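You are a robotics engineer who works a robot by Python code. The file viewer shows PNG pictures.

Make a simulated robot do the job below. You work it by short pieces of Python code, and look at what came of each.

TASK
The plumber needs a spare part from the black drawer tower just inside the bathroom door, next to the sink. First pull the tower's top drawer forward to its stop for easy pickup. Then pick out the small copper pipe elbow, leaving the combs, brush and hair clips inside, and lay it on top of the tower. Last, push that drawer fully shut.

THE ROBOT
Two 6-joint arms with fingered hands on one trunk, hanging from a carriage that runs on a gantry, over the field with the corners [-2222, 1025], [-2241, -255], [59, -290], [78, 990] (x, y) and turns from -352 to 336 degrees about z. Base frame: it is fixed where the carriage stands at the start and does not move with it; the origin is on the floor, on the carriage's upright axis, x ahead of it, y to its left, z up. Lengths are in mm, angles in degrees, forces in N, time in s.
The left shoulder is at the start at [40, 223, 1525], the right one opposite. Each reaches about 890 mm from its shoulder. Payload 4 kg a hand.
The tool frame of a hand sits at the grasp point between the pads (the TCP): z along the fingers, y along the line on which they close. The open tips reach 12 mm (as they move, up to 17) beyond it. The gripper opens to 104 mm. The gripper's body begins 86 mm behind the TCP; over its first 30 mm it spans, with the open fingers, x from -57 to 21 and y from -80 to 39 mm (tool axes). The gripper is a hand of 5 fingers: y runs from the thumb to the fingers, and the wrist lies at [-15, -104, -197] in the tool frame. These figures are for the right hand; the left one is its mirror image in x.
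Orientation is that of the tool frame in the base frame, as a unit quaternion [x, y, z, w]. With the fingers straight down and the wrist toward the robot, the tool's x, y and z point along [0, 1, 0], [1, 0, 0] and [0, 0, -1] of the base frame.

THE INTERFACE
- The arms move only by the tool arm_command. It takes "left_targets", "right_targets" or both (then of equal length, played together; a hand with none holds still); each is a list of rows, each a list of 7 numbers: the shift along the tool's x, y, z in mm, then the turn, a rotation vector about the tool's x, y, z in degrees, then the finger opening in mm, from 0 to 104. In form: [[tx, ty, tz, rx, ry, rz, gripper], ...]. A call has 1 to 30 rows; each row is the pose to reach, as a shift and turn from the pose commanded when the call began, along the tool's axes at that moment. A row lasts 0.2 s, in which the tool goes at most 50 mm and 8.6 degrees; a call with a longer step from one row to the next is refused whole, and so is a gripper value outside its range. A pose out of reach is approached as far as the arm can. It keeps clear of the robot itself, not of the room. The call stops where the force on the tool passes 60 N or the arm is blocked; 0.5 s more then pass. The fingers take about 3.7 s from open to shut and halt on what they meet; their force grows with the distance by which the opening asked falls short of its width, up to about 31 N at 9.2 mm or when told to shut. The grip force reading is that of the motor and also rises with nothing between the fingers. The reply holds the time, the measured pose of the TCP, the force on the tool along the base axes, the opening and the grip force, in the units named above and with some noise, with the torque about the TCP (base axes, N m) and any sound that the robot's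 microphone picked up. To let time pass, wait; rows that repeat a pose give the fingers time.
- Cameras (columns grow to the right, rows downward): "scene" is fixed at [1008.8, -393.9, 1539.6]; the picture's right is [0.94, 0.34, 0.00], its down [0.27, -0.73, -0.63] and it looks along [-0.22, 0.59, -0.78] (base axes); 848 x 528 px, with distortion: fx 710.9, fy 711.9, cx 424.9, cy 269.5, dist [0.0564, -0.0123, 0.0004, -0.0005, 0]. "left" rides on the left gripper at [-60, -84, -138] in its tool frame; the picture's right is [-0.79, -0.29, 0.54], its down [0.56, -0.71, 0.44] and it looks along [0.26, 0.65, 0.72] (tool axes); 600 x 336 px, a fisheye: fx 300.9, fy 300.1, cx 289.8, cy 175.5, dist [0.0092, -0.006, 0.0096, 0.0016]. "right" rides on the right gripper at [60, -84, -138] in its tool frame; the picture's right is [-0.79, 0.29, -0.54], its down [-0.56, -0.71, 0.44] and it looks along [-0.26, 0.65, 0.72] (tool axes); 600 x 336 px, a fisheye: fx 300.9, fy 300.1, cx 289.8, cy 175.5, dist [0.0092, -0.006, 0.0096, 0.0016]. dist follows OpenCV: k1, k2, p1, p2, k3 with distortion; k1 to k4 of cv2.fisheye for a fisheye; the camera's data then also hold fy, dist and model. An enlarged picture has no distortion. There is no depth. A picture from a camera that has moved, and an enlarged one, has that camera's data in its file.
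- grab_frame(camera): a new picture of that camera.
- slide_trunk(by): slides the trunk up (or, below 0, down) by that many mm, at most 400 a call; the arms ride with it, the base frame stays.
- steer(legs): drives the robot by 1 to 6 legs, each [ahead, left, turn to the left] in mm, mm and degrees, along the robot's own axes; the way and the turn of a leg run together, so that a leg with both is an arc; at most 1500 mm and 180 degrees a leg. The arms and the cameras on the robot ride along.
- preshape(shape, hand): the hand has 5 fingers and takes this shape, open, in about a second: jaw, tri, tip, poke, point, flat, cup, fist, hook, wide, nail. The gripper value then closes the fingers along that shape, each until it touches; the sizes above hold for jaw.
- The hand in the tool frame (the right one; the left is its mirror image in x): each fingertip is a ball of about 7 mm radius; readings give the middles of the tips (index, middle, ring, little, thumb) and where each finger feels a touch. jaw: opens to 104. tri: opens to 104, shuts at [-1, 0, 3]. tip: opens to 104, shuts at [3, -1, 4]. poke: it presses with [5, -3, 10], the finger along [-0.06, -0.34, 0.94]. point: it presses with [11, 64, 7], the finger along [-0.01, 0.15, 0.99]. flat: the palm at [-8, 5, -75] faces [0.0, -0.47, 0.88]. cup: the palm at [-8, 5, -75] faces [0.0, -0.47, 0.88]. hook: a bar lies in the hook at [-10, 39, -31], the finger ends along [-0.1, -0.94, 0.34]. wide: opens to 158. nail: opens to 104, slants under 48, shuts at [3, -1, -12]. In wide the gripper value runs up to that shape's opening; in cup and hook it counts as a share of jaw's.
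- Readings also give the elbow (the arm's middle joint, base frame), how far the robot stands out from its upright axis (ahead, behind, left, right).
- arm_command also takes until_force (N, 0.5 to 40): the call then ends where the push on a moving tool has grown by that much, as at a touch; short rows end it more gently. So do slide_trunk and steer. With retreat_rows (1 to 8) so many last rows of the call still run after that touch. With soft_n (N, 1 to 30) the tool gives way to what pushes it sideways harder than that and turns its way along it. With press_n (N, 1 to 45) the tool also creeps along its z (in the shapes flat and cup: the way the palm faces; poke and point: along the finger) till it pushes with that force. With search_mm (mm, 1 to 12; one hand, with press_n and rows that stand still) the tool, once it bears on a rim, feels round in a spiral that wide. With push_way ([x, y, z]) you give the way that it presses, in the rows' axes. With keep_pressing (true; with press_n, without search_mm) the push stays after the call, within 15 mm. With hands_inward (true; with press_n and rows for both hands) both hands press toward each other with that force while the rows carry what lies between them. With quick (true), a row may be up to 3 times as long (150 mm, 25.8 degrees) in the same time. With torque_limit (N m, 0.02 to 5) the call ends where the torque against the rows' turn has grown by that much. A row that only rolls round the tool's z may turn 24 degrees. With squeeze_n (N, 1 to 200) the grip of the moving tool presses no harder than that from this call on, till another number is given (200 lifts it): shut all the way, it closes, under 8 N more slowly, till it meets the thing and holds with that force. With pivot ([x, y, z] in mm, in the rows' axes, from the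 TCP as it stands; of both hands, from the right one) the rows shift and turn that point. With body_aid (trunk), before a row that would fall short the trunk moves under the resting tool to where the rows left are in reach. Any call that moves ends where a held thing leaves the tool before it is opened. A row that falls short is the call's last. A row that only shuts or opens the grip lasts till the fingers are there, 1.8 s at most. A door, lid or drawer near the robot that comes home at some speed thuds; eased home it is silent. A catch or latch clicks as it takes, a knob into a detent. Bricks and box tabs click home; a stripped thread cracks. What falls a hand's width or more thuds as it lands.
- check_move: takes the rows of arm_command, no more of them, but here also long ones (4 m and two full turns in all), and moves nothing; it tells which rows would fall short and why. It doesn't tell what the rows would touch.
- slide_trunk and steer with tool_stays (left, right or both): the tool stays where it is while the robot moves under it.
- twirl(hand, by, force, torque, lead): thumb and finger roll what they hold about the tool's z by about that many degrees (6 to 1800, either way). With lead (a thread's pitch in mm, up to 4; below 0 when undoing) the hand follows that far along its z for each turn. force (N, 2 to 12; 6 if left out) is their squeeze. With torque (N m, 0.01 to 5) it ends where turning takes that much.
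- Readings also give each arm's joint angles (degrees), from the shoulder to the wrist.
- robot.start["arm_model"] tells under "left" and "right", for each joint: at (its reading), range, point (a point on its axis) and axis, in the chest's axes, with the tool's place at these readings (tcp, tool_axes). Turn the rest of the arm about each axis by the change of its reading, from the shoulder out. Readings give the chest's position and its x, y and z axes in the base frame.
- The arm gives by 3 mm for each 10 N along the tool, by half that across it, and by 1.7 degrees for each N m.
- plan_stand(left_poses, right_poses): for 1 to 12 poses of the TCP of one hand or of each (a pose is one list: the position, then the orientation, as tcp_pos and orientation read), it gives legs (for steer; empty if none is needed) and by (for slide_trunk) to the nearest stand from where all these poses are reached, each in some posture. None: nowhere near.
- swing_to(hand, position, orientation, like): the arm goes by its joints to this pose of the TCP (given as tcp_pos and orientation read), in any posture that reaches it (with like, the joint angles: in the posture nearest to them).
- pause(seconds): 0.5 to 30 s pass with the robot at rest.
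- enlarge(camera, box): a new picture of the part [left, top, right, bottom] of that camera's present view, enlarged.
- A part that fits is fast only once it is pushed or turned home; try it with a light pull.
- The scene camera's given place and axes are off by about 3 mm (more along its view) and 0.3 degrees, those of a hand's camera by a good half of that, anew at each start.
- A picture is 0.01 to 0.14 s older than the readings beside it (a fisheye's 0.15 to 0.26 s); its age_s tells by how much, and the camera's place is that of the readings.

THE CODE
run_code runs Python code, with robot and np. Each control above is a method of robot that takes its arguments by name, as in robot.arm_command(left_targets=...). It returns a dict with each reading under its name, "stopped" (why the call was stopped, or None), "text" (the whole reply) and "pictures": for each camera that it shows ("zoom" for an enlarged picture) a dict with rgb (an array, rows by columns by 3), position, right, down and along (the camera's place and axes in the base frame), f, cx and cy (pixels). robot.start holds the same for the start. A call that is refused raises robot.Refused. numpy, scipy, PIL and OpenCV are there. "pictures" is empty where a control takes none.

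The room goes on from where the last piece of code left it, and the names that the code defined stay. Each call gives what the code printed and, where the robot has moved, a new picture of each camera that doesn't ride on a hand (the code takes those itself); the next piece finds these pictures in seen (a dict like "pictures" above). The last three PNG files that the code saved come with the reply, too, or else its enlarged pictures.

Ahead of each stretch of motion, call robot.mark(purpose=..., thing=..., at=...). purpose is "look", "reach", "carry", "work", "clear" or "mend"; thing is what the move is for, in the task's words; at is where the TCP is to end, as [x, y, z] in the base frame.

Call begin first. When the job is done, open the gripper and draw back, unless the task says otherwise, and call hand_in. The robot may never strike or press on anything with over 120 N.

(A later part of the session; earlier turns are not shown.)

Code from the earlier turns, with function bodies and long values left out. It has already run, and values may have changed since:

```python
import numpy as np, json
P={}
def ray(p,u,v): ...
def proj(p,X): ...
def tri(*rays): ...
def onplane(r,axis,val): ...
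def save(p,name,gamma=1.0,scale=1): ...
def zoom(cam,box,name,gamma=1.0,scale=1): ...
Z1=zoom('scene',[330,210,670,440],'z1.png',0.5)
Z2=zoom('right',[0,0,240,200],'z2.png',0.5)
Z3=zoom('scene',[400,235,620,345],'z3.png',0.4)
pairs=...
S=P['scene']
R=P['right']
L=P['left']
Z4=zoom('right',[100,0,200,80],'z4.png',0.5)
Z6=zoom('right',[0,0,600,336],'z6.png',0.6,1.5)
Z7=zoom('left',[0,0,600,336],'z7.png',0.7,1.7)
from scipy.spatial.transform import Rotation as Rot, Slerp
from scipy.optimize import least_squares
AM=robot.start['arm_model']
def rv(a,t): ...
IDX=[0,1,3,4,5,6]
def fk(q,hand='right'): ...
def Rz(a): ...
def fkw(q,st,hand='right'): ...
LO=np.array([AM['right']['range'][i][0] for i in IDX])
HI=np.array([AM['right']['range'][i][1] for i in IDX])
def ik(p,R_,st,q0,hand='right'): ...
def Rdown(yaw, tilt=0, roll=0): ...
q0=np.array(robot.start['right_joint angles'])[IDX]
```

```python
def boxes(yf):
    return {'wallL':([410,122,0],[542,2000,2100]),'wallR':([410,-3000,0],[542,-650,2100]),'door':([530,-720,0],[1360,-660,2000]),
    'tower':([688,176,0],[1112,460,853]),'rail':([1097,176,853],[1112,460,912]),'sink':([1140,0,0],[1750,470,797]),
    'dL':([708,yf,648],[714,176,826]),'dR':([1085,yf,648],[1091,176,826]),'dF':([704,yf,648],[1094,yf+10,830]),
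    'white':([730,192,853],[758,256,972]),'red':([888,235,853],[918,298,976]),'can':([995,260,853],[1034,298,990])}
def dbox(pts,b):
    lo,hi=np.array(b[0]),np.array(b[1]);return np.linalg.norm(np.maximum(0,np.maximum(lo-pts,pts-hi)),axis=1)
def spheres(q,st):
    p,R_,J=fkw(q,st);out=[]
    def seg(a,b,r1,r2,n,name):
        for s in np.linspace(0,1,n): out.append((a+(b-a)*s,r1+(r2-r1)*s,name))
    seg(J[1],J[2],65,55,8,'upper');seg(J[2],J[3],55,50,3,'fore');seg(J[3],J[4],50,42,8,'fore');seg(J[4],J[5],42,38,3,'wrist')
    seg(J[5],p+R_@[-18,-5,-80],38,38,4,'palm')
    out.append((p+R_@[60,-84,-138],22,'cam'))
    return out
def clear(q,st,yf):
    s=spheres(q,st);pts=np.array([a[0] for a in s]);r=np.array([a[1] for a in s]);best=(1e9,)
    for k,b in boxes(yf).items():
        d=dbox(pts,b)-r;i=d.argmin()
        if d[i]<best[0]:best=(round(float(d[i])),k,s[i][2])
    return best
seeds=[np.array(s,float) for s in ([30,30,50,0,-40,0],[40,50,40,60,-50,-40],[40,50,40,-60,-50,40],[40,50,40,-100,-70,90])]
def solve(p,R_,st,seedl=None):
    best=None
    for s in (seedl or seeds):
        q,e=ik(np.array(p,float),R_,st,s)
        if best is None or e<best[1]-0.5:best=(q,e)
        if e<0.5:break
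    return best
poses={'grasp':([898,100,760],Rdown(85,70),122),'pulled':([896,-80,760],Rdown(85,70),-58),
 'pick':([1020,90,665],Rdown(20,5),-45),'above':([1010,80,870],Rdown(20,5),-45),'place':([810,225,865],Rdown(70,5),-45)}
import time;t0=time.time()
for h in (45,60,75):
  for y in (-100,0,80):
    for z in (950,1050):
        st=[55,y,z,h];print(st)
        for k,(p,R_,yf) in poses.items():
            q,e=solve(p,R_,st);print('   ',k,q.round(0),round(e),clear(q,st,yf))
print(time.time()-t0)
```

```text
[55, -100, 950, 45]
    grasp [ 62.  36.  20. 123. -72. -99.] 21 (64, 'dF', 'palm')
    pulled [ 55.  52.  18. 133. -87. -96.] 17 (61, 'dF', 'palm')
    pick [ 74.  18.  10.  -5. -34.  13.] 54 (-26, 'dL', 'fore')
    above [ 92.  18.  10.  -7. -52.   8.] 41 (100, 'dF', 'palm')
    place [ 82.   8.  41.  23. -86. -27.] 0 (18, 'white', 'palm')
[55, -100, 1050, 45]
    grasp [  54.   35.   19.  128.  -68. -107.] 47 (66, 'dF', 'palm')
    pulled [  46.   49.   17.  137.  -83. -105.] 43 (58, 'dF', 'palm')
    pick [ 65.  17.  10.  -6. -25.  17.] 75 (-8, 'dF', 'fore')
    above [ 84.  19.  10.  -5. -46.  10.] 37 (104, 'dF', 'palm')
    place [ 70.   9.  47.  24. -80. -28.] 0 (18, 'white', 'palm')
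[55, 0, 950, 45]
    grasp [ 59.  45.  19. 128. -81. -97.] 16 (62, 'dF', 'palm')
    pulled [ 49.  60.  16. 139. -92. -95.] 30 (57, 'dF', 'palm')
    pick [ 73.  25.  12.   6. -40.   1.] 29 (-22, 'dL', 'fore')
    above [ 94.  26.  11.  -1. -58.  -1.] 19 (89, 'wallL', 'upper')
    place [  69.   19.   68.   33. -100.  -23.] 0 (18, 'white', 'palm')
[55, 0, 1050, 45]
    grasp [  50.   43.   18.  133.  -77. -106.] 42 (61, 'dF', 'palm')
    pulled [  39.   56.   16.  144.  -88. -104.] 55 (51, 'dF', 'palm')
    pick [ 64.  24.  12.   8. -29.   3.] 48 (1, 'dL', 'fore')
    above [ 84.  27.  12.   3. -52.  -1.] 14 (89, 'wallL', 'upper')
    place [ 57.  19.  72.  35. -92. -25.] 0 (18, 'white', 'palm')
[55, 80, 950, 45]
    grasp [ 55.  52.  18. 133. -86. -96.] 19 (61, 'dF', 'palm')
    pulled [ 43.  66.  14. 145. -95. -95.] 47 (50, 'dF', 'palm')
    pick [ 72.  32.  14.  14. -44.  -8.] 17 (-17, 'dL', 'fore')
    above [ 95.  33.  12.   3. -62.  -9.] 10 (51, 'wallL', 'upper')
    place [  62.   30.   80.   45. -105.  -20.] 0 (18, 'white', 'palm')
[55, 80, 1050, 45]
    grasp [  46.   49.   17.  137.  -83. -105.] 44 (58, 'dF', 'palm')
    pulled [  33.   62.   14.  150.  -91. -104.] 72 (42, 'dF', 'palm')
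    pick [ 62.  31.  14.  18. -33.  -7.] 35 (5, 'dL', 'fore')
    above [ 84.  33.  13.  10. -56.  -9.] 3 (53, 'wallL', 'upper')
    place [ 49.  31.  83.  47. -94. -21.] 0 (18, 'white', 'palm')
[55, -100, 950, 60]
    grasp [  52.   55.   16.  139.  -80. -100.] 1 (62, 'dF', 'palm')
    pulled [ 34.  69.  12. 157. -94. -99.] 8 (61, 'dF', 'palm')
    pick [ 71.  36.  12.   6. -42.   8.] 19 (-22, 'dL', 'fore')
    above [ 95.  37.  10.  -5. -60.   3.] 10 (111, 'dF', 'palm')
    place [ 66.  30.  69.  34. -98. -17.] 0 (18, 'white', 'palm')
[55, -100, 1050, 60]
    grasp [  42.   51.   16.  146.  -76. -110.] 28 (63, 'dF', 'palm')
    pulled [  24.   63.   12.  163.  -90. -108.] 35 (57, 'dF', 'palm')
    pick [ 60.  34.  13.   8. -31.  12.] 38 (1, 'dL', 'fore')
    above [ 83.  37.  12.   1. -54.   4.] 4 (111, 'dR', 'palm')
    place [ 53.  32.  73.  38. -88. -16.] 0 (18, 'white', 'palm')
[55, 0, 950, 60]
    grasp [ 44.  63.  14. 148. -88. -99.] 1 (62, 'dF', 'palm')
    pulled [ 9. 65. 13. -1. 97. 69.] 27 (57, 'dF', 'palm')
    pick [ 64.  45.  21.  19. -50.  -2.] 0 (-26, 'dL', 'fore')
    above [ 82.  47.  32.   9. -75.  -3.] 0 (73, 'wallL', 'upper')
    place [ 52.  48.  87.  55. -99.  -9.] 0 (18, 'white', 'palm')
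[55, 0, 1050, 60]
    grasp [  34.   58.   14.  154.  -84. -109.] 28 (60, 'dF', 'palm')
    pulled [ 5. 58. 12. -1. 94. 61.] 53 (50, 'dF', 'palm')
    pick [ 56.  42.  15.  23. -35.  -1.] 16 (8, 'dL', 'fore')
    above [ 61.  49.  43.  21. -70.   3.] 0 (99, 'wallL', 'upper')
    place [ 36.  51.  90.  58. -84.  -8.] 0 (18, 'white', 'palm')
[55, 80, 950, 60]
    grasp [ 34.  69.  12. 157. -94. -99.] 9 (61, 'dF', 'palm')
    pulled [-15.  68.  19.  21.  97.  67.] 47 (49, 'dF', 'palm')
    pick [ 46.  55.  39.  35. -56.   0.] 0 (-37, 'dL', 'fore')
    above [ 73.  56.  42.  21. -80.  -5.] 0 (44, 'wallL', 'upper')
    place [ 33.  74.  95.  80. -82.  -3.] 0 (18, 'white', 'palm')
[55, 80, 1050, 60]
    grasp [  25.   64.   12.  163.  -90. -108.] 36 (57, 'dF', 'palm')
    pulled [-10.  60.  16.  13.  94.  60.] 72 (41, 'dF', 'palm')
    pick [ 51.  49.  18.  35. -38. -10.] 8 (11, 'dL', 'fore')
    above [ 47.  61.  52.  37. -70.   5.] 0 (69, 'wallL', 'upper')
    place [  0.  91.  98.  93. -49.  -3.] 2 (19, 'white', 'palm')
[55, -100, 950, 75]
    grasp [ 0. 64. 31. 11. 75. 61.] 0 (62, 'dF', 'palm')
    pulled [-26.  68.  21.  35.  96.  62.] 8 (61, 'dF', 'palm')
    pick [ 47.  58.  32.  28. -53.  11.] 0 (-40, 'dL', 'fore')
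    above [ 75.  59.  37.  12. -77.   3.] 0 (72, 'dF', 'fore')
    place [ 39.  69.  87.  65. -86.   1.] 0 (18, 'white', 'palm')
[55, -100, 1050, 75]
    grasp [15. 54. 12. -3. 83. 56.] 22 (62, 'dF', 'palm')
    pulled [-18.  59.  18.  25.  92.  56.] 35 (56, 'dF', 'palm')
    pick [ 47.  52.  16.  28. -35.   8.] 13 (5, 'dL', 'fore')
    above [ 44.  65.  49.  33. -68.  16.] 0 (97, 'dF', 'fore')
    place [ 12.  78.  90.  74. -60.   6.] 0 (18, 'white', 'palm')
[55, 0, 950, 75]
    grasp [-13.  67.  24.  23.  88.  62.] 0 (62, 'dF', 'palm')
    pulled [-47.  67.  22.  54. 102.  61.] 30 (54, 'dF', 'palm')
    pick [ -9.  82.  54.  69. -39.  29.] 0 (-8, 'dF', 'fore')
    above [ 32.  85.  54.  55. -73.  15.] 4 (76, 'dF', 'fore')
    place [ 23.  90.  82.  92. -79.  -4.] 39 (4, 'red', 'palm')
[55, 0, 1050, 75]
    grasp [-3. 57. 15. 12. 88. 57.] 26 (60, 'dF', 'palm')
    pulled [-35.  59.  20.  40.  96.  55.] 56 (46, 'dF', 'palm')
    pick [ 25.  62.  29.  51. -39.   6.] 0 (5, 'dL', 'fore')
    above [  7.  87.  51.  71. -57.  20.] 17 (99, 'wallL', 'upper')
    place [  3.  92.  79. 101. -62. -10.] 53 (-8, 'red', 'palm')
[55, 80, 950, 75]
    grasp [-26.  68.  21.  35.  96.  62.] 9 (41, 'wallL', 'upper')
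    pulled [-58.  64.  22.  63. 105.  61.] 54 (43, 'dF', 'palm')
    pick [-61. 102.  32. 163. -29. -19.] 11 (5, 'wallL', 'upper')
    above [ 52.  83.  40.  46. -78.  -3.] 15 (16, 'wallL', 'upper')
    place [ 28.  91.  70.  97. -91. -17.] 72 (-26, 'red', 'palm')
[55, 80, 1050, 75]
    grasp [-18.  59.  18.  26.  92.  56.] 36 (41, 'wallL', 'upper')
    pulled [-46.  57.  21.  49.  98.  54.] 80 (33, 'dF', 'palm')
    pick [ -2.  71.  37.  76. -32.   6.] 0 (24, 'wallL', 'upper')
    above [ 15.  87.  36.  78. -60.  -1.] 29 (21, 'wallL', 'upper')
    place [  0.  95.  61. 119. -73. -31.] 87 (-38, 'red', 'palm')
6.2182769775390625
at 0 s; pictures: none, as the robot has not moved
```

```python
# basket rim fit
rimL=[(535,640),(560,730),(610,780),(680,812),(765,820),(825,755),(818,680),(790,605),(730,555),(660,535)]
rimS=[(85,385),(130,410),(190,420),(250,412),(32,310),(65,245),(130,200),(180,180)]
def fb(v):
    o=[]
    for a in rimL:
        oo,d=ray(Z7,a[0]/1.7,a[1]/1.7);X=oo+d*(v[2]-oo[2])/d[2];o.append(np.hypot(X[0]-v[0],X[1]-v[1])-v[3])
    for a in rimS:
        oo,d=ray(S,a[0]/2,a[1]/2);X=oo+d*(v[2]-oo[2])/d[2];o.append(np.hypot(X[0]-v[0],X[1]-v[1])-v[3])
    return o
s=least_squares(fb,[250,230,700,150]);print('basket',s.x.round(0),np.round(s.fun))
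for a in [(555,818),(618,805),(520,705)]: print('white basket',onplane(ray(Z7,a[0]/1.7,a[1]/1.7),2,150))
def path_ik(keys,st,q,n=5):
    out=[]
    for (k0,p0,R0,y0),(k1,p1,R1,y1) in zip(keys[:-1],keys[1:]):
        sl=Slerp([0,1],Rot.from_matrix([R0,R1]));em=0
        for s in np.linspace(0,1,n+1)[1:]:
            q,e=ik(np.array(p0)+(np.array(p1)-np.array(p0))*s,sl(s).as_matrix(),st,np.r_[q[:2],max(q[2],30),q[3:]]);em=max(em,e)
        out.append((k1,q.copy(),em,clear(q,st,y1)))
    return out
keys=[('start',[700,-80,800],Rdown(30,30),122),('grasp',[898,104,760],Rdown(72,68),122),('pulled',[896,-90,760],Rdown(72,68),-68),
 ('up',[900,-100,890],Rdown(50,30),-45),('above',[1010,80,870],Rdown(15,0),-45),('pick',[1020,90,663],Rdown(15,0),-45),('above',[990,80,900],Rdown(20,0),-45),('place',[825,215,865],Rdown(70,5),-45),
 ('up',[880,-90,890],Rdown(65,30),-45),('push0',[898,-60,790],Rdown(70,60),-45),('shut',[898,157,790],Rdown(70,60),166)]
for h,y,z in [(60,0,1000),(60,50,1000),(65,-40,1000),(65,0,1000),(70,-60,1000),(70,-20,1000),(55,80,1000)]:
    st=[61,y,z,h];print(st)
    q,e=solve(keys[0][1],keys[0][2],st)
    for k,q,e,c in path_ik(keys,st,q): print('   ',k,q.round(0),round(e),c)
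```

```text
basket [235. 298. 760. 165.] [ 1.  8.  1. -3.  3.  3. -1.  7.  6. -3. -6. -2.  0. -4.  3.  2. -4. -9.]
white basket [-41.1 872.7 150. ]
white basket [-48.3 658.9 150. ]
white basket [251.3 893.3 150. ]
[61, 0, 1000, 60]
    grasp [-37.  83.  79. -91. -48. 172.] 145 (24, 'dF', 'palm')
    pulled [-65.  85.  67. -85. -83. 172.] 160 (-8, 'dF', 'palm')
    up [-41.  87.  59. -75. -45. 172.] 221 (-30, 'dF', 'palm')
    above [-63. 124.  21. -17.  49. 172.] 62 (101, 'red', 'cam')
    pick [-66. 116.  52. -18.   9. 172.] 59 (26, 'dF', 'wrist')
    above [-49. 122.  32. -29.  48. 171.] 33 (120, 'red', 'cam')
    place [-32. 118.  72. -21.  34. 130.] 0 (25, 'red', 'palm')
    up [ 11.  84.  17. -37.  88.  95.] 58 (124, 'dF', 'palm')
    push0 [-57.  86.  55.  63.  79.  41.] 51 (52, 'dF', 'palm')
    shut [-66. 113.  75.  97.  71.  20.] 7 (45, 'dF', 'palm')
[61, 50, 1000, 60]
    grasp [-45.  85.  76. -88. -59. 172.] 163 (11, 'dF', 'palm')
    pulled [-66.  81.  63. -86. -86. 172.] 175 (-17, 'dF', 'palm')
    up [-57.  85.  57. -72. -68. 172.] 236 (-14, 'dF', 'cam')
    above [-54. 118.  27. -25.  47. 170.] 61 (98, 'wallL', 'upper')
    pick [-66. 113.  50. -16.  11. 166.] 47 (35, 'dF', 'wrist')
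    above [-41. 116.  34. -37.  48. 169.] 22 (106, 'wallL', 'upper')
    place [-20. 108.  73. -40.  41. 138.] 0 (25, 'red', 'palm')
    up [ 29.  84.   3. -53.  97.  89.] 57 (126, 'dF', 'palm')
    push0 [-58.  82.  49.  60.  83.  45.] 40 (51, 'dF', 'palm')
    shut [-59. 102.  75.  85.  67.  22.] 7 (45, 'dF', 'palm')
[61, -40, 1000, 65]
    grasp [-39.  83.  76. -88. -52. 172.] 143 (23, 'dF', 'palm')
    pulled [-66.  82.  66. -83. -86. 172.] 155 (-4, 'dF', 'palm')
    up [-54.  85.  61. -69. -66. 172.] 229 (-14, 'dF', 'cam')
    above [  79.   60.   24. -164.   71.  172.] 74 (106, 'red', 'cam')
    pick [  63.   55.    5. -151.   40.  170.] 13 (6, 'dF', 'fore')
    above [  74.   62.   34. -159.   79.  172.] 5 (114, 'dF', 'fore')
    place [  44.   62.   65. -113.   81.  153.] 0 (25, 'red', 'palm')
    up [ 19.  84.   9. -43.  93.  94.] 70 (125, 'dF', 'palm')
    push0 [-66.  87.  54.  72.  84.  39.] 61 (53, 'dF', 'palm')
    shut [-8. 65. 67. 19. 35. 48.] 18 (45, 'dF', 'palm')
[61, 0, 1000, 65]
    grasp [-46.  84.  74. -86. -61. 172.] 159 (14, 'dF', 'palm')
    pulled [-66.  79.  63. -85. -87. 172.] 167 (-12, 'dF', 'palm')
    up [-63.  84.  58. -67. -76. 172.] 239 (-1, 'dF', 'cam')
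    above [-54. 116.  24. -27.  49. 172.] 73 (102, 'red', 'cam')
    pick [-66. 110.  48. -20.  12. 172.] 44 (32, 'dF', 'wrist')
    above [-39. 114.  32. -40.  50. 172.] 19 (121, 'red', 'cam')
    place [-17. 105.  71. -46.  42. 144.] 1 (25, 'red', 'palm')
    up [ 12.  85.   2. -36.  97.  89.] 69 (127, 'dF', 'palm')
    push0 [-66.  83.  50.  70.  87.  42.] 52 (53, 'dF', 'palm')
    shut [-34.  83.  75.  61.  47.  26.] 18 (45, 'dF', 'palm')
[61, -60, 1000, 70]
    grasp [-45.  82.  73. -85. -60. 172.] 150 (18, 'dF', 'palm')
    pulled [-66.  77.  64. -83. -88. 172.] 158 (-5, 'dF', 'palm')
    up [-66.  83.  60. -64. -79. 172.] 239 (5, 'dF', 'cam')
    above [  79.   65.   22. -164.   71.  172.] 83 (105, 'red', 'cam')
    pick [  59.   60.    4. -147.   40.  171.] 11 (7, 'dF', 'fore')
    above [  72.   67.   34. -156.   79.  172.] 8 (117, 'dF', 'fore')
    place [  35.   71.   65. -105.   76.  156.] 2 (25, 'red', 'palm')
    up [ -5.  86.   2. -19.  96.  91.] 79 (126, 'dF', 'palm')
    push0 [-66.  82.  51.  72.  86.  40.] 64 (55, 'dF', 'palm')
    shut [-40.  87.  76.  74.  50.  19.] 26 (44, 'dF', 'palm')
[61, -20, 1000, 70]
    grasp [-51.  83.  71. -83. -68. 172.] 165 (12, 'dF', 'palm')
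    pulled [-66.  74.  61. -85. -90. 172.] 170 (-12, 'dF', 'palm')
    up [-66.  80.  57. -66. -80. 172.] 248 (4, 'dF', 'cam')
    above [  71.   70.   27. -156.   73.  172.] 240 (103, 'red', 'cam')
    pick [  57.   63.    3. -141.   41.  165.] 7 (11, 'dF', 'fore')
    above [  64.   73.   37. -146.   80.  172.] 8 (114, 'dF', 'fore')
    place [  9.  88.  68. -78.  60. 154.] 5 (22, 'red', 'palm')
    up [-45.  85.   2.  21.  98.  88.] 80 (127, 'dF', 'palm')
    push0 [-66.  79.  46.  69.  89.  44.] 55 (55, 'dF', 'palm')
    shut [-46.  87.  70.  71.  59.  25.] 26 (43, 'dF', 'palm')
[61, 80, 1000, 55]
    grasp [-42.  86.  79. -90. -53. 172.] 158 (13, 'dF', 'palm')
    pulled [-66.  86.  65. -86. -84. 172.] 177 (-20, 'dF', 'palm')
    up [ 13.  85.  16. -39.  80.  99.] 208 (126, 'wallL', 'upper')
    above [-62. 123.  23. -14.  48. 165.] 48 (84, 'wallL', 'upper')
    pick [-66. 122.  65.  79.  -6.  76.] 47 (39, 'tower', 'cam')
    above [-44. 130.  49. 142. -40.   6.] 23 (79, 'wallL', 'upper')
    place [-26. 128.  85. 157. -30. -39.] 0 (25, 'red', 'palm')
    up [ -5.  97.  26. 164. -84. -79.] 48 (123, 'dF', 'palm')
    push0 [  34.   74.    2.  150.  -96. -101.] 33 (51, 'dF', 'palm')
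    shut [ 13.  69.  53. 164. -52. -97.] 23 (41, 'dF', 'palm')
at 0 s; pictures: none, as the robot has not moved
```

```python
def fkj(q,st,hand='right'):
    m=AM[hand];R_=Rz(st[3]);t=np.array(st[:3],float);pts=[];ax=[]
    for k,i in enumerate(IDX):
        p=np.array(m['point'][i]);pts.append(R_@p+t);ax.append(R_@np.array(m['axis'][i]))
        Ri=rv(m['axis'][i],q[k]-m['at'][i])
        t=t+R_@(p-Ri@p);R_=R_@Ri
    return R_@np.array(m['tcp'])+t,R_@RT0,np.array(pts),np.array(ax)
RT0=Rot.from_matrix(np.array(AM['right']['tool_axes']).T).as_matrix()
LO2=np.array([-60,-23,12,-162,-113,-170.]);HI2=np.array([165,82,142,162,-3,170.])
def ik2(p,R_,st,q,lo=LO2,hi=HI2,it=40):
    q=np.clip(np.array(q,float),lo,hi)
    for _ in range(it):
        a,B,pts,ax=fkj(q,st)
        e=np.r_[p-a,200*Rot.from_matrix(R_@B.T).as_rotvec()]
        if np.linalg.norm(e)<0.3:break
        J=np.vstack([np.cross(ax,a-pts).T,200*ax.T])
        dq=np.degrees(np.linalg.solve(J.T@J+(20+3*np.linalg.norm(e)*10)*np.eye(6),J.T@e))
        dq*=min(1,15/np.abs(dq).max());q=np.clip(q+dq,lo,hi)
    return q,float(np.linalg.norm(e))
def spheres(q,st):
    p,R_,J,ax=fkj(q,st);out=[]
    def seg(a,b,r1,r2,n,name):
        for s in np.linspace(0,1,n): out.append((a+(b-a)*s,r1+(r2-r1)*s,name))
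    W=J[3]+ax[3]*((J[4]-J[3])@ax[3])
    seg(J[1],J[2],62,55,8,'upper');seg(J[2],J[3],55,48,3,'fore');seg(J[3],W,45,40,8,'fore');seg(W,J[4],40,40,3,'wrist');seg(J[4],J[5],40,36,3,'wrist')
    seg(J[5],p+R_@[-18,-5,-80],36,38,4,'palm')
    out.append((p+R_@[60,-84,-138],22,'cam'))
    return out
def path_ik(keys,st,q,n=4):
    out=[]
    for (k0,p0,R0,y0),(k1,p1,R1,y1) in zip(keys[:-1],keys[1:]):
        sl=Slerp([0,1],Rot.from_matrix([R0,R1]));em=0
        for s in np.linspace(0,1,n+1)[1:]:
            q,e=ik2(np.array(p0)+(np.array(p1)-np.array(p0))*s,sl(s).as_matrix(),st,np.r_[q[:2],max(q[2],30),q[3:]]);em=max(em,e)
        out.append((k1,q.copy(),em,clear(q,st,y1)))
    return out
keys=[('start',[850,0,800],Rdown(30,30),122),('grasp',[898,104,760],Rdown(70,65),122),('pulled',[896,-80,760],Rdown(70,65),-58),
 ('up',[920,-90,880],Rdown(40,30),-45),('above',[1005,80,860],Rdown(15,3),-45),('pick',[1020,90,663],Rdown(15,3),-45),('above',[990,80,890],Rdown(20,3),-45),('place',[825,215,865],Rdown(70,5),-45),
 ('up',[900,-70,880],Rdown(45,25),-45),('push0',[898,-60,790],Rdown(55,40),-45),('shut',[898,157,790],Rdown(65,55),166)]
for h,y,z in [(50,0,980),(50,60,980),(55,-30,980),(55,20,980),(60,-70,980),(60,-20,980),(65,-110,980),(65,-70,980)]:
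    st=[62,y,z,h];print(st)
    q,e=ik2(np.array(keys[0][1]),keys[0][2],st,[40,40,50,40,-50,-30])
    for k,q,e,c in path_ik(keys,st,q): print('   ',k,q.round(0),round(e),c)
```

```text
[62, 0, 980, 50]
    grasp [ 23.  57.  56. 155. -49. -98.] 75 (56, 'dF', 'palm')
    pulled [  17.   68.   31.  162.  -77. -102.] 43 (65, 'dF', 'palm')
    up [-22.  82.  64. 162. -34. -57.] 285 (78, 'dF', 'palm')
    above [-31.  82.  88. 142.  -5.  14.] 402 (24, 'dF', 'palm')
    pick [ 70.  30.  12.   5. -41.   8.] 20 (-9, 'dL', 'fore')
    above [ 85.  32.  29.   4. -74.  -1.] 8 (83, 'wallL', 'upper')
    place [ 61.  29.  76.  41. -99. -20.] 0 (25, 'red', 'palm')
    up [-22.  82.  69. 162. -35. -53.] 293 (46, 'dF', 'palm')
    push0 [-13.  82.  63. 162. -38. -85.] 250 (45, 'dF', 'palm')
    shut [ 23.  55.  78. 116. -28. -61.] 72 (41, 'dF', 'palm')
[62, 60, 980, 50]
    grasp [-17.  70.  85.  44.  -3.  26.] 191 (96, 'dF', 'palm')
    pulled [  30.   69.   12.  157.  -90. -102.] 158 (59, 'dF', 'palm')
    up [-19.  82.  48. 162. -52. -63.] 269 (91, 'dF', 'palm')
    above [-41.  82.  84. 160.  -3.   4.] 468 (32, 'dF', 'cam')
    pick [ 68.  35.  15.  12. -44.   2.] 380 (-7, 'dL', 'fore')
    above [ 78.  39.  40.  11. -80.  -3.] 0 (62, 'wallL', 'upper')
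    place [  54.   39.   84.   52. -100.  -17.] 0 (25, 'red', 'palm')
    up [-21.  82.  52. 162. -55. -61.] 283 (69, 'dF', 'palm')
    push0 [-12.  82.  49. 162. -54. -87.] 246 (58, 'dF', 'palm')
    shut [ 14.  66.  75. 144. -29. -78.] 107 (41, 'dF', 'palm')
[62, -30, 980, 55]
    grasp [-11.  66.  90.  58.  -3.   7.] 140 (70, 'dF', 'palm')
    pulled [  15.   70.   24.  162.  -82. -103.] 99 (71, 'dF', 'palm')
    up [-23.  82.  51. 162. -49. -59.] 299 (112, 'dF', 'palm')
    above [-42.  82.  84. 160.  -3.   9.] 483 (69, 'dF', 'cam')
    pick [ 69.  34.  12.   5. -42.  10.] 415 (-8, 'dL', 'fore')
    above [ 81.  37.  35.   5. -77.   1.] 3 (94, 'wallL', 'upper')
    place [ 58.  34.  77.  42. -98. -17.] 0 (25, 'red', 'palm')
    up [-25.  82.  56. 162. -50. -57.] 310 (86, 'dF', 'palm')
    push0 [-15.  82.  54. 162. -47. -86.] 273 (64, 'dF', 'palm')
    shut [ 16.  62.  79. 128. -22. -66.] 119 (41, 'dF', 'palm')
[62, 20, 980, 55]
    grasp [-10.  67.  71.  12.  -3.  58.] 210 (115, 'dF', 'palm')
    pulled [-45.  82.  83.  97.  -3.  -6.] 351 (48, 'dL', 'cam')
    up [-20.  82.  39. 162. -60. -63.] 274 (113, 'dF', 'palm')
    above [-41.  82.  77. 144. -16.  20.] 475 (49, 'dF', 'cam')
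    pick [ 67.  38.  15.  11. -45.   5.] 7 (-8, 'dL', 'fore')
    above [ 75.  43.  44.  12. -82.  -0.] 0 (80, 'wallL', 'upper')
    place [ 52.  43.  85.  52. -98. -14.] 0 (25, 'red', 'palm')
    up [-22.  82.  43. 162. -63. -61.] 315 (95, 'dF', 'palm')
    push0 [-13.  82.  42. 162. -60. -87.] 257 (72, 'dF', 'palm')
    shut [  7.  72.  74. 161. -25. -89.] 138 (41, 'dF', 'palm')
[62, -70, 980, 60]
    grasp [ -21.   82.   73. -124.  -35.  170.] 154 (62, 'dF', 'palm')
    pulled [-60.  82.  52. -96. -80. 170.] 221 (121, 'dF', 'palm')
    up [-60.  82.  63. -59. -66. 170.] 267 (115, 'dF', 'cam')
    above [-56.  82.  65.   0.  -3. 153.] 449 (111, 'dF', 'cam')
    pick [ 67.  37.  13.   5. -42.  13.] 406 (-10, 'dL', 'fore')
    above [ 79.  40.  37.   5. -78.   4.] 2 (102, 'dF', 'fore')
    place [ 58.  37.  77.  42. -96. -15.] 0 (25, 'red', 'palm')
    up [-26.  82.  47. 162. -59. -57.] 319 (114, 'dF', 'palm')
    push0 [-17.  82.  46. 162. -53. -85.] 285 (77, 'dF', 'palm')
    shut [ 11.  68.  78. 142. -17. -75.] 148 (41, 'dF', 'palm')
[62, -20, 980, 60]
    grasp [ -42.   82.   67. -108.  -53.  170.] 208 (107, 'dF', 'palm')
    pulled [-60.  82.  47. -96. -85. 170.] 224 (92, 'dF', 'palm')
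    up [-60.  82.  55. -62. -66. 170.] 261 (104, 'dF', 'cam')
    above [-60.  82.  55.   3.  -3. 147.] 461 (125, 'dF', 'cam')
    pick [ 66.  41.  14.  11. -45.   7.] 418 (-7, 'dL', 'fore')
    above [ 72.  46.  47.  13. -83.   3.] 0 (82, 'dF', 'fore')
    place [ 50.  47.  85.  53. -95. -11.] 0 (25, 'red', 'palm')
    up [-23.  82.  35. 162. -70. -61.] 328 (111, 'dF', 'palm')
    push0 [-13.  82.  34. 162. -66. -86.] 257 (81, 'dF', 'palm')
    shut [  3.  76.  71. 162. -25. -96.] 156 (46, 'dF', 'palm')
[62, -110, 980, 65]
    grasp [ -26.   82.   69. -118.  -39.  170.] 162 (65, 'dF', 'palm')
    pulled [-60.  82.  51. -92. -82. 170.] 206 (100, 'dF', 'palm')
    up [-60.  82.  62. -56. -67. 170.] 254 (97, 'dF', 'cam')
    above [-60.  82.  56.   3.  -3. 152.] 464 (143, 'dF', 'cam')
    pick [ 66.  40.  13.   5. -42.  16.] 428 (-12, 'dL', 'fore')
    above [ 79.  43.  36.   4. -78.   6.] 3 (102, 'dF', 'fore')
    place [ 57.  41.  75.  42. -94. -13.] 0 (25, 'red', 'palm')
    up [-26.  82.  38. 162. -65. -56.] 350 (130, 'dF', 'palm')
    push0 [-17.  82.  39. 162. -59. -84.] 284 (85, 'dF', 'palm')
    shut [  6.  73.  74. 162. -15. -92.] 168 (41, 'dF', 'palm')
[62, -70, 980, 65]
    grasp [ -46.   82.   65. -102.  -56.  170.] 196 (118, 'dF', 'palm')
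    pulled [-60.  82.  47. -92. -85. 170.] 208 (74, 'dF', 'palm')
    up [-60.  82.  55. -58. -68. 170.] 251 (84, 'dF', 'cam')
    above [-60.  82.  52.   7.  -3. 147.] 444 (124, 'dF', 'cam')
    pick [ 65.  43.  13.   9. -44.  11.] 405 (-9, 'dL', 'fore')
    above [ 72.  49.  46.  12. -82.   6.] 0 (81, 'dF', 'fore')
    place [ 50.  49.  83.  52. -93.  -9.] 0 (25, 'red', 'palm')
    up [-23.  82.  30. 162. -73. -59.] 335 (119, 'dF', 'palm')
    push0 [-13.  82.  29. 162. -69. -85.] 255 (83, 'dF', 'palm')
    shut [  1.  78.  68. 162. -23. -98.] 165 (44, 'dF', 'palm')
at 0 s; pictures: none, as the robot has not moved
```

```python
def smin(q,st):
    a,B,pts,ax=fkj(q,st);W=pts[4]
    J=np.vstack([np.cross(ax,W-pts).T,200*ax.T]);return np.linalg.svd(J)[1][-1]*np.sign(np.linalg.det(J))
print('start smin',smin(q0,[0,0,1526,0]))
res=[]
for yaw,tilt in [(70,65),(78,65),(78,55)]:
 for h in (25,35,45):
  for y in (-240,-160,-80):
   for z in (880,960,1040):
    st=[58,y,z,h];R_=Rdown(yaw,tilt);q=np.array([45,25,45,110,-65,-85.]);sm=[];ok=True;qs=[]
    for yy in (104,30,-40,-110):
        q,e=ik2(np.array([898,yy,760.]),R_,st,q)
        if e>1: ok=False;break
        sm.append(smin(q,st));qs.append(q.round(0))
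    if ok: res.append((min(np.abs(sm)),yaw,tilt,st,np.round(sm),qs[0],qs[-1]))
for yt in [(70,65),(78,65),(78,55)]:
    for r in sorted([r for r in res if r[1:3]==yt],key=lambda r:-r[0])[:8]: print(r[1:])
```

```text
start smin -84.00935269764783
(70, 65, [58, -160, 880, 45], array([-63., -72., -79., -73.]), array([ 50.,  32.,  59., 104., -41., -70.]), array([ 29.,  61.,  65., 145., -46., -81.]))
(70, 65, [58, -80, 880, 35], array([-61., -73., -77., -70.]), array([ 56.,  26.,  52., 104., -50., -74.]), array([ 45.,  49.,  53., 129., -61., -77.]))
(70, 65, [58, -80, 880, 45], array([-72., -79., -71., -59.]), array([ 41.,  42.,  67., 115., -41., -69.]), array([ 23.,  69.,  57., 160., -55., -88.]))
(70, 65, [58, -80, 960, 45], array([-69., -78., -71., -57.]), array([ 41.,  40.,  54., 126., -46., -87.]), array([ 26.,  61.,  46., 156., -63., -95.]))
(70, 65, [58, -160, 960, 45], array([-46., -67., -78., -73.]), array([ 51.,  30.,  43., 118., -46., -91.]), array([ 29.,  55.,  54., 147., -54., -92.]))
(70, 65, [58, -240, 880, 45], array([-35., -62., -71., -78.]), array([ 63.,  23.,  40., 103., -42., -82.]), array([ 36.,  50.,  68., 127., -42., -72.]))
(70, 65, [58, -160, 880, 35], array([-22., -59., -72., -78.]), array([ 68.,  17.,  32., 103., -49., -86.]), array([ 47.,  41.,  58., 119., -55., -73.]))
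(70, 65, [58, -80, 960, 35], array([-20., -47., -51., -39.]), array([ 60.,  25.,  30., 115., -56., -96.]), array([ 48.,  45.,  37., 130., -69., -91.]))
(78, 65, [58, -80, 880, 45], array([-65., -70., -63., -48.]), array([ 51.,  41.,  51., 119., -57., -76.]), array([ 39.,  63.,  43., 144., -73., -83.]))
(78, 65, [58, -160, 880, 45], array([-39., -64., -70., -65.]), array([ 61.,  32.,  39., 111., -56., -82.]), array([ 41.,  56.,  51., 137., -64., -80.]))
(78, 55, [58, -80, 880, 45], array([-73., -76., -68., -53.]), array([ 52.,  41.,  57., 103., -58., -63.]), array([ 39.,  65.,  50., 133., -70., -74.]))
(78, 55, [58, -160, 880, 45], array([-53., -72., -76., -69.]), array([ 61.,  31.,  46.,  94., -57., -67.]), array([ 42.,  57.,  57., 124., -63., -68.]))
(78, 55, [58, -80, 960, 45], array([-52., -59., -55., -37.]), array([ 51.,  39.,  45., 109., -60., -78.]), array([ 41.,  59.,  37., 131., -76., -85.]))
(78, 55, [58, -80, 880, 35], array([-20., -47., -49., -36.]), array([ 71.,  25.,  30.,  94., -65., -77.]), array([ 62.,  46.,  37., 110., -79., -74.]))
(78, 55, [58, -160, 960, 45], array([ -0., -50., -59., -56.]), array([ 67.,  30.,  22., 102., -60., -89.]), array([ 41.,  53.,  47., 126., -67., -81.]))
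at 0 s; pictures: none, as the robot has not moved
```

```python
res=[]
YT=[(72,68),(77,68),(82,68)]
for yaw,tilt in YT:
 for h in (54,57,60):
  for y in (-250,-210,-170,-130,-90):
   for z in (860,900,950):
    st=[58,y,z,h];R_=Rdown(yaw,tilt);q=np.array([50,40,45,115,-60,-85.]);sm=[];ok=True;qs=[]
    for yy in (104,30,-40,-100):
        q,e=ik2(np.array([896,yy,760.]),R_,st,q)
        if e>1: ok=False;break
        sm.append(smin(q,st));qs.append(q.round(0))
    if ok: res.append((min(np.abs(sm)),yaw,tilt,st,np.round(sm).tolist(),qs[0].tolist(),qs[-1].tolist()))
for yt in YT:
    for r in sorted([r for r in res if r[1:3]==yt],key=lambda r:-r[0])[:9]: print(r[1:])
qL=np.array(robot.start['left_joint angles'])[IDX]
def leftclear(st):
    p,R_,J=fkw(qL,st,'left')
    pts=[p+R_@np.array([x,y,0]) for x in(-24,61) for y in(-68,74)]+[p+R_@np.array([-85,-84,-138])]
    return round(min(np.hypot(a[0]-235,a[1]-298) for a in pts)-168)
for st in ([58,-200,900,54],[58,-100,900,54],[61,0,900,58]): print(st,leftclear(st))
```

```text
(72, 68, [58, -250, 860, 54], [-56.0, -63.0, -63.0, -57.0], [52.0, 36.0, 55.0, 110.0, -38.0, -75.0], [22.0, 67.0, 67.0, 160.0, -39.0, -90.0])
(72, 68, [58, -250, 900, 54], [-51.0, -68.0, -71.0, -65.0], [52.0, 35.0, 48.0, 118.0, -40.0, -86.0], [21.0, 64.0, 63.0, 161.0, -42.0, -95.0])
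(72, 68, [58, -250, 950, 54], [-28.0, -66.0, -79.0, -71.0], [55.0, 34.0, 33.0, 127.0, -47.0, -101.0], [22.0, 59.0, 56.0, 160.0, -47.0, -100.0])
(77, 68, [58, -250, 860, 54], [-46.0, -72.0, -79.0, -67.0], [58.0, 36.0, 43.0, 115.0, -47.0, -82.0], [28.0, 64.0, 61.0, 153.0, -48.0, -85.0])
(77, 68, [58, -250, 900, 54], [-26.0, -65.0, -76.0, -69.0], [61.0, 35.0, 32.0, 120.0, -52.0, -93.0], [28.0, 61.0, 56.0, 154.0, -52.0, -90.0])
(77, 68, [58, -210, 950, 54], [-19.0, -58.0, -65.0, -60.0], [57.0, 38.0, 28.0, 128.0, -57.0, -100.0], [25.0, 61.0, 47.0, 159.0, -61.0, -98.0])
(82, 68, [58, -170, 860, 54], [-57.0, -69.0, -63.0, -52.0], [53.0, 45.0, 46.0, 124.0, -56.0, -80.0], [28.0, 70.0, 48.0, 160.0, -66.0, -88.0])
(82, 68, [58, -130, 900, 54], [-55.0, -61.0, -53.0, -42.0], [47.0, 48.0, 44.0, 133.0, -59.0, -86.0], [26.0, 69.0, 39.0, 162.0, -75.0, -92.0])
(82, 68, [58, -170, 900, 54], [-42.0, -60.0, -58.0, -50.0], [53.0, 44.0, 39.0, 127.0, -60.0, -88.0], [29.0, 66.0, 43.0, 158.0, -70.0, -91.0])
(82, 68, [58, -210, 860, 54], [-40.0, -65.0, -67.0, -60.0], [60.0, 40.0, 38.0, 119.0, -57.0, -83.0], [32.0, 66.0, 52.0, 154.0, -62.0, -85.0])
(82, 68, [58, -250, 860, 57], [-27.0, -63.0, -68.0, -60.0], [63.0, 40.0, 33.0, 118.0, -57.0, -87.0], [29.0, 67.0, 53.0, 156.0, -58.0, -87.0])
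(82, 68, [58, -130, 950, 57], [-38.0, -47.0, -40.0, -25.0], [44.0, 50.0, 35.0, 139.0, -64.0, -95.0], [27.0, 67.0, 26.0, 162.0, -83.0, -98.0])
(82, 68, [58, -130, 950, 54], [-22.0, -41.0, -37.0, -21.0], [52.0, 45.0, 28.0, 132.0, -68.0, -97.0], [36.0, 63.0, 25.0, 152.0, -83.0, -96.0])
(82, 68, [58, -170, 950, 57], [-16.0, -45.0, -45.0, -37.0], [54.0, 45.0, 26.0, 132.0, -66.0, -98.0], [26.0, 66.0, 33.0, 161.0, -76.0, -98.0])
(82, 68, [58, -210, 900, 54], [-0.0, -54.0, -61.0, -56.0], [67.0, 38.0, 20.0, 120.0, -64.0, -96.0], [32.0, 63.0, 46.0, 153.0, -66.0, -90.0])
[58, -200, 900, 54] 36
[58, -100, 900, 54] 41
[61, 0, 900, 58] 93
at 0 s; pictures: none, as the robot has not moved
```

```python
q=q0.copy();p0=np.array([607,-142,959.])
for s in np.linspace(0,1,6):
    st=[57*s,-200*s,1526,53*s];q,e=ik2(p0,Rdown(0),st,q);print('steer',q.round(0),round(e),round(smin(q,st)))
qs=q.copy()
for M,RM in [(np.array([850,-90,959.]),Rdown(30,5)),(np.array([840,-70,959.]),Rdown(40,5))]:
    q=qs.copy();st=[57,-200,1526,53]
    for k,q,e,c in path_ik([('',p0,Rdown(0),122),('M',M,RM,122)],st,q): print(k,q.round(0),round(e),c,round(smin(q,st)))
    M2=M-[0,0,160]
    for z in np.linspace(1366,890,7):
        st=[57,-200,z,53];q,e=ik2(M2,RM,st,q);print('  slide',round(z),q.round(0),round(e),round(smin(q,st)))
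    ks=[('',M2,RM,122)]
    sl=Slerp([0,1],Rot.from_matrix([RM,Rdown(79,66)]))
    for s in (.25,.5,.75,1): ks.append((str(s),M2+(np.array([888,45,772])-M2)*s,sl(s).as_matrix(),122))
    ks+=[('grasp',[896,102,760],Rdown(79,66),122),('pulled',[896,-100,760],Rdown(79,66),-80)]
    for k,q,e,c in path_ik(ks,st,q): print(k,q.round(0),round(e),c,round(smin(q,st)))
```

```text
steer [ 23. -14.  57. -19. -44.  11.] 0 -83
steer [ 14.  -9.  70. -20. -49.  19.] 0 -96
steer [  7.  -5.  79. -22. -52.  28.] 0 -105
steer [  0.  -0.  86. -23. -56.  39.] 0 -112
steer [ -6.   4.  92. -24. -60.  51.] 0 -119
steer [-13.   9.  96. -24. -64.  64.] 0 -125
M [ 25.  25.  45.  18. -31.   8.] 0 (252, 'wallL', 'fore') -65
  slide 1366 [ 25.  25.  45.  18. -31.   8.] 0 -65
  slide 1287 [ 18.  30.  67.  18. -47.  16.] 0 -104
  slide 1207 [ 17.  36.  80.  21. -59.  20.] 0 -119
  slide 1128 [ 19.  41.  89.  25. -69.  23.] 0 -114
  slide 1049 [ 25.  45.  94.  29. -80.  24.] 0 -101
  slide 969 [ 35.  47.  96.  31. -90.  22.] 0 -92
  slide 890 [  49.   44.   93.   29. -101.   16.] 0 -90
0.25 [ 36.  53.  98.  44. -75.  19.] 0 (182, 'dF', 'palm') -84
0.5 [ 27.  58.  96.  57. -47.  10.] 0 (163, 'dF', 'palm') -83
0.75 [ 28.  55.  86.  88. -33. -26.] 0 (142, 'dF', 'palm') -63
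1 [ 43.  48.  58. 127. -49. -77.] 0 (116, 'dF', 'palm') -77
grasp [ 54.  40.  44. 119. -53. -82.] 0 (59, 'dF', 'palm') -51
pulled [ 28.  65.  53. 154. -58. -88.] 0 (59, 'dF', 'palm') -62
M [ 26.  26.  45.  30. -33. -10.] 0 (251, 'wallL', 'fore') -60
  slide 1366 [ 26.  26.  45.  30. -33. -10.] 0 -60
  slide 1287 [ 19.  30.  67.  27. -47.   2.] 0 -100
  slide 1207 [ 18.  36.  80.  29. -58.   8.] 0 -118
  slide 1128 [ 20.  41.  89.  32. -68.  12.] 0 -115
  slide 1049 [ 26.  45.  94.  36. -78.  14.] 0 -103
  slide 969 [ 36.  46.  95.  37. -89.  14.] 0 -94
  slide 890 [  50.   44.   92.   35. -100.   10.] 0 -92
0.25 [ 38.  52.  97.  50. -75.  11.] 0 (167, 'dF', 'palm') -89
0.5 [ 30.  56.  94.  64. -49.   1.] 0 (153, 'dF', 'palm') -88
0.75 [ 30.  55.  84.  92. -36. -31.] 0 (136, 'dF', 'palm') -68
1 [ 43.  48.  58. 127. -49. -77.] 0 (116, 'dF', 'palm') -77
grasp [ 54.  40.  44. 119. -53. -82.] 0 (59, 'dF', 'palm') -51
pulled [ 28.  65.  53. 154. -58. -88.] 0 (59, 'dF', 'palm') -62
at 0 s; pictures: none, as the robot has not moved
```

```python
last=dict(robot.start)
def show(r,keys=('t','stopped','right_tcp_pos','right_orientation','right_force','right_moment','right_width','right_finger_force','right_joint angles','left_tcp_pos','robot x, y, heading','chest position')):
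    global last
    last=r
    for k in keys:
        if k in r: print(k,':',r[k])
    for k in r:
        if k not in robot.start and k not in keys: print('  *',k,':',r[k])
def stand(): 
    c=last['chest position'];return [c[0],c[1],c[2],last['robot x, y, heading'][2]]
def cur(): return np.array(last['right_tcp_pos'],float),Rot.from_quat(last['right_orientation']).as_matrix()
def curq(): return np.array(last['right_joint angles'])[IDX]
def leg_to(x,y,h):
    x0,y0,h0=last['robot x, y, heading'];d=Rz(-h0)[:2,:2]@np.array([x-x0,y-y0]);th=np.radians(h-h0)
    V=np.eye(2) if abs(th)<1e-4 else np.array([[np.sin(th),-(1-np.cos(th))],[1-np.cos(th),np.sin(th)]])/th
    v=np.linalg.solve(V,d);return [round(float(v[0]),1),round(float(v[1]),1),round(float(h-h0),1)]
leg=leg_to(56,-200,53);print(leg)
robot.mark(purpose='reach',thing="the tower's top drawer handle",at=[896,102,760])
r=robot.steer(legs=[leg],tool_stays='right');last=r;print(r['text'])
Z7b=zoom('left',[0,0,600,336],'z7.png',0.7,1.5)
```

```text
[-40.6, -211.0, 52.9]
t: 8.0
left_tcp_pos: [-22.3, 208.4, 1045.2]
left_orientation: [0.314, 0.949, 0.0, 0.0]
left_force: [-0.4, 0.1, -0.6]
left_moment: [-0.02, -0.01, 0.01]
left_width: 103.5
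left_finger_force: 0.0
left_shape: jaw
left_fingertips: [[-10.3, 58.2, 2.4], [10.1, 58.8, 3.9], [31.4, 59.5, 0.1], [54.6, 55.5, -18.4], [0.4, -59.4, 2.6]]
left_joint angles: [-37.5, 15.7, 0.0, 132.3, 4.9, -57.3, 12.5]
left_elbow: [-276.9, -128.2, 1243.5]
right_tcp_pos: [609.5, -142.4, 959.6]
right_orientation: [0.705, 0.71, 0.002, 0.0]
right_force: [0.1, 0.4, 0.7]
right_moment: [-0.04, 0.01, 0.0]
right_width: 103.6
right_finger_force: 0.0
right_shape: jaw
right_fingertips: [[10.9, 58.1, 2.7], [-10.1, 59.3, 3.9], [-30.4, 59.0, -0.3], [-54.6, 55.2, -17.7], [0.2, -58.9, 1.9]]
right_joint angles: [-12.7, 9.3, 0.0, 96.3, -23.9, -63.6, 63.8]
right_elbow: [281.4, -372.3, 1185.2]
trunk travel left (down, up): [-778.0, 22.0]
robot x, y, heading: [60.8, -205.3, 53.6]
stands out: [434.0, 206.0, 378.0, 492.0]
chest position: [59.0, -205.8, 1524.4]
chest axes: [[0.5956, 0.8033, 0.0], [-0.8033, 0.5956, -0.0003], [-0.0003, 0.0002, 1.0]]
z7.png (600, 600, 3) {'position': array([ -24. ,  105. , 1183.1]), 'right': array([ 0.4619, -0.7022, -0.5418]), 'down': array([-0.8688, -0.2352, -0.4359]), 'along': array([ 0.1787,  0.672 , -0.7187]), 'f': 139.9, 'cx': 299.8, 'cy': 299.8, 'age_s': 0.229}
at 8 s; pictures: scene, z7.png
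```

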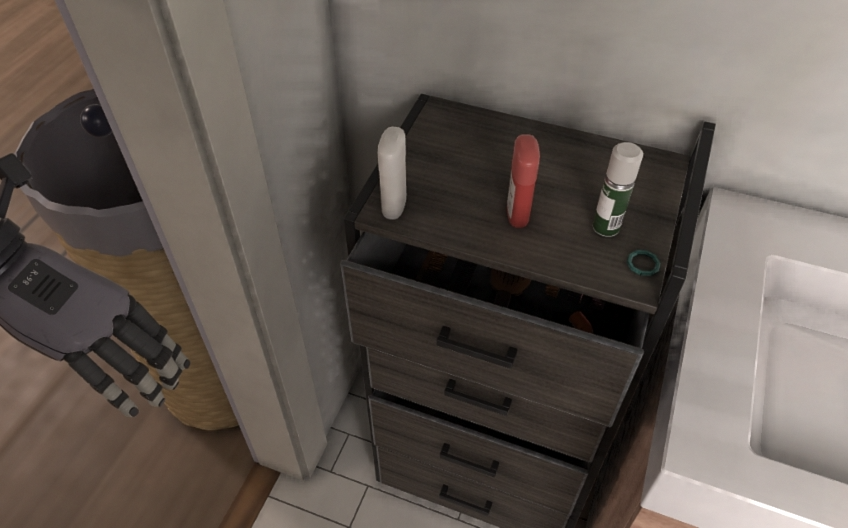

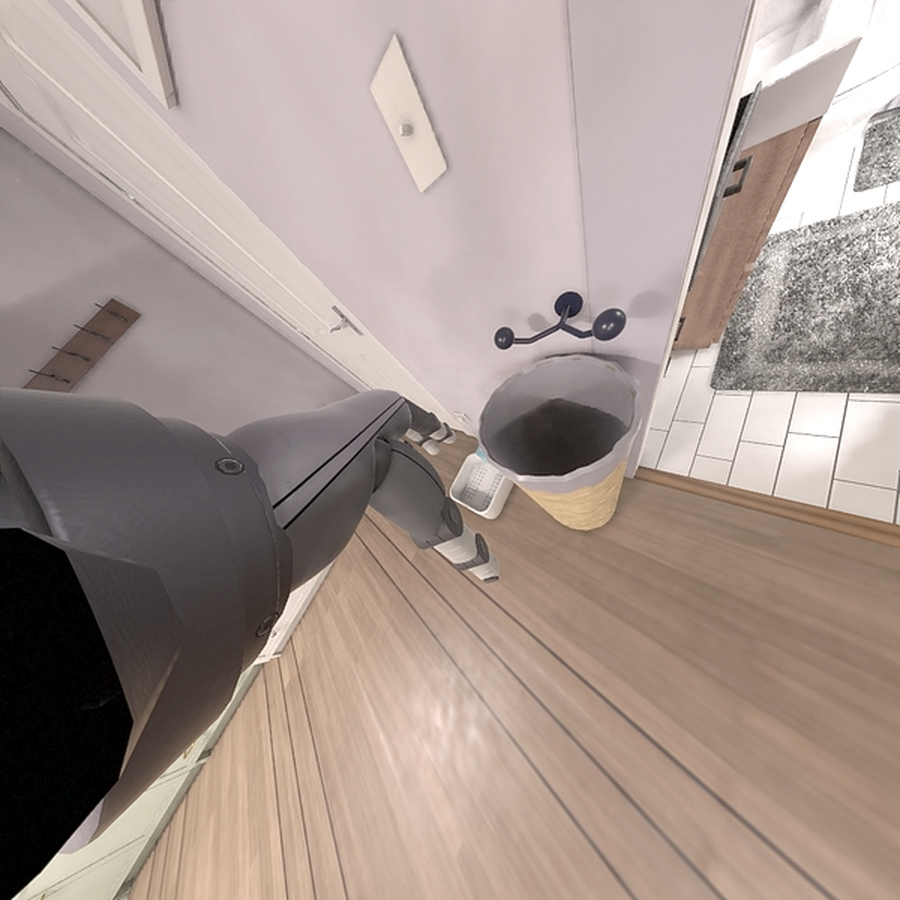

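```python
for a in [(480,435),(495,465),(520,483),(560,486),(600,470),(632,440),(636,400)]:
    X=onplane(ray(Z7b,a[0]/1.5,a[1]/1.5),2,760);print(X,round(np.hypot(X[0]-235,X[1]-298)))
print('left clear',leftclear(stand()))
from scipy.interpolate import PchipInterpolator, CubicSpline
def plan(wps,vmax=42,wmax=7.5,ramp=2.0,start=None,nmin=1):
    """wps: list of (pos,R,width). smooth path through them; returns absolute poses"""
    p0,R0=start or cur();w0=plan.w
    Ps=[p0]+[np.array(w[0],float) for w in wps];Rs=[R0]+[w[1] for w in wps];Ws=[w0]+[w[2] for w in wps]
    u=[0]
    for i in range(len(wps)):
        u.append(u[-1]+max(np.linalg.norm(Ps[i+1]-Ps[i])/vmax,np.degrees(Rot.from_matrix(Rs[i].T@Rs[i+1]).magnitude())/wmax,1e-3))
    fp=PchipInterpolator(u,np.array(Ps));fr=PchipInterpolator(u,np.array([Rot.from_matrix(R0.T@x).as_rotvec() for x in Rs]))
    uu=np.linspace(0,u[-1],600);pp=fp(uu);rr=Rot.from_rotvec(fr(uu))
    ds=np.maximum(np.linalg.norm(np.diff(pp,axis=0),axis=1)/vmax,np.degrees((rr[:-1].inv()*rr[1:]).magnitude())/wmax)+1e-9
    s=np.r_[0,np.cumsum(ds)];n=max(nmin,1)
    while True:
        k=np.arange(n)+.5;v=np.minimum(1,np.minimum(k+.3,n-k+.3)/ramp)
        if v.sum()>=s[-1]:break
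        n+=1
    ui=np.interp(np.cumsum(v)/v.sum()*s[-1],s,uu)
    return [(fp(x),R0@Rot.from_rotvec(fr(x)).as_matrix(),float(np.interp(x,u,Ws))) for x in ui]
plan.w=104
def rows_of(poses,start=None):
    p0,R0=start or cur()
    return [[*np.round(R0.T@(p-p0),2).tolist(),*np.round(np.degrees(Rot.from_matrix(R0.T@R_).as_rotvec()),2).tolist(),round(w,1)] for p,R_,w in poses]
def sim(poses,yf,st=None,q=None,every=1):
    st=st or stand();q=curq() if q is None else q
    for i,(p,R_,w) in enumerate(poses):
        q,e=ik2(p,R_,st,q)
        if i%every==0 or i==len(poses)-1 or e>1: print(i,p.round(0),q.round(0),round(e),clear(q,st,yf),round(smin(q,st)))
    return q
def run(poses,start=None,**kw):
    r=robot.arm_command(right_targets=rows_of(poses,start),**kw);plan.w=poses[-1][2];show(r);return r
ps=plan([([840,-80,959],Rdown(40,5),60)])
sim(ps,122,every=2)
print(robot.check_move(right_targets=rows_of(ps))['text'])
```

```text
[145.1 429.1 760. ] 159
[ 80.9 350.5 760. ] 163
[ 61.4 279.3 760. ] 175
[ 82.4 207.8 760. ] 177
[132.7 158.9 760. ] 173
[200.4 131.4 760. ] 170
[282.6 145.2 760. ] 160
left clear 33
0 [ 623. -139.  960.] [-12.  11.  95. -22. -62.  62.] 0 (183, 'wallL', 'cam') -124
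2 [ 690. -121.  959.] [ -5.  18.  87. -11. -53.  50.] 0 (191, 'wallL', 'cam') -112
4 [ 760. -102.  959.] [  5.  23.  74.   4. -43.  31.] 0 (216, 'wallL', 'cam') -98
6 [826. -84. 959.] [ 19.  26.  55.  25. -35.   1.] 0 (250, 'wallL', 'fore') -77
7 [840. -80. 959.] [ 23.  27.  48.  31. -34.  -8.] 0 (260, 'wallL', 'fore') -65
every row is in reach
right fingertips at the last pose, as now bent (base frame): [[878.0, -33.0, 961.0], [892.0, -48.0, 960.0], [905.0, -65.0, 964.0], [917.0, -87.0, 981.0], [796.0, -116.0, 952.0]]
at 8 s; pictures: scene
```

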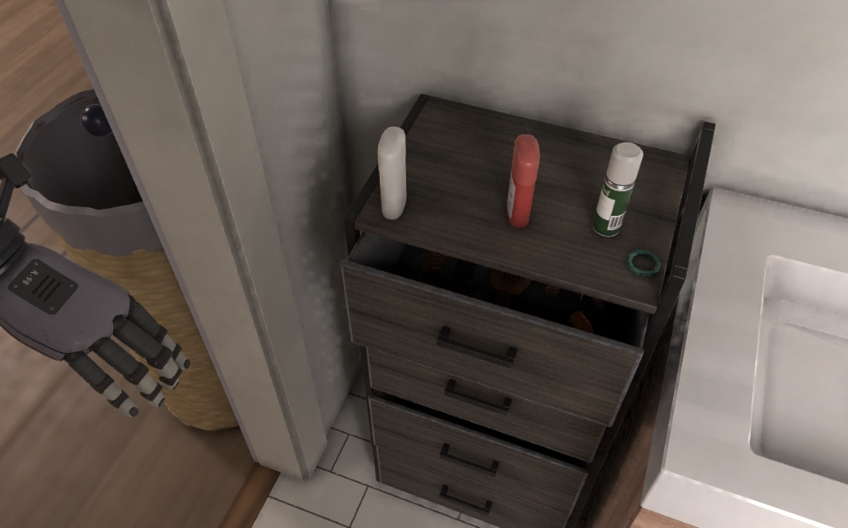

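```python
r=run(plan([([840,-80,985],Rdown(40,5),66)]))
ZA=zoom('right',[0,0,300,300],'za.png',0.5,1.5)
r=robot.slide_trunk(by=-222);show(r)
if not r['stopped']:
    r=robot.slide_trunk(by=-400,tool_stays='right');show(r)
```

```text
t : 10.0
stopped : None
right_tcp_pos : [839.6, -77.3, 986.2]
right_orientation : [0.424, 0.905, 0.041, 0.019]
right_force : [0.1, -0.8, -0.1]
right_moment : [0.02, -0.01, -0.01]
right_width : 65.5
right_finger_force : 0.1
right_joint angles : [20.4, 28.1, 0.0, 57.0, 28.3, -38.8, -2.5]
left_tcp_pos : [-22.7, 208.6, 1045.3]
robot x, y, heading : [60.7, -205.3, 53.6]
chest position : [58.6, -205.7, 1524.4]
  * right joints allow a turn about the tool's z of : [80.0, -30.0]
za.png (600, 600, 3) {'position': array([ 726.8,  -92.3, 1116.3]), 'right': array([ 0.6885, -0.4525,  0.5667]), 'down': array([-0.1506, -0.8535, -0.4987]), 'along': array([ 0.7094,  0.2581, -0.6558]), 'f': 348.1, 'cx': 586.4, 'cy': 362.9, 'age_s': 0.202}
t : 13.3
stopped : None
right_tcp_pos : [839.4, -77.8, 766.1]
right_orientation : [0.424, 0.905, 0.04, 0.018]
right_force : [0.3, -0.1, 0.3]
right_moment : [-0.02, -0.01, -0.01]
right_width : 65.6
right_finger_force : 0.0
right_joint angles : [20.5, 28.2, 0.0, 57.0, 28.1, -38.8, -2.3]
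left_tcp_pos : [-22.4, 210.0, 822.7]
robot x, y, heading : [60.7, -205.3, 53.6]
chest position : [58.6, -204.1, 1302.6]
t : 19.7
stopped : None
right_tcp_pos : [838.4, -77.8, 765.7]
right_orientation : [0.424, 0.905, 0.04, 0.018]
right_force : [-0.5, -0.1, 0.1]
right_moment : [0.03, 0.02, 0.0]
right_width : 65.6
right_finger_force : 0.0
right_joint angles : [39.0, 48.1, 0.0, 96.6, 39.0, -92.7, 14.7]
left_tcp_pos : [-22.0, 208.9, 423.3]
robot x, y, heading : [60.7, -205.3, 53.6]
chest position : [58.6, -203.2, 904.0]
at 20 s; pictures: scene, za.png
```

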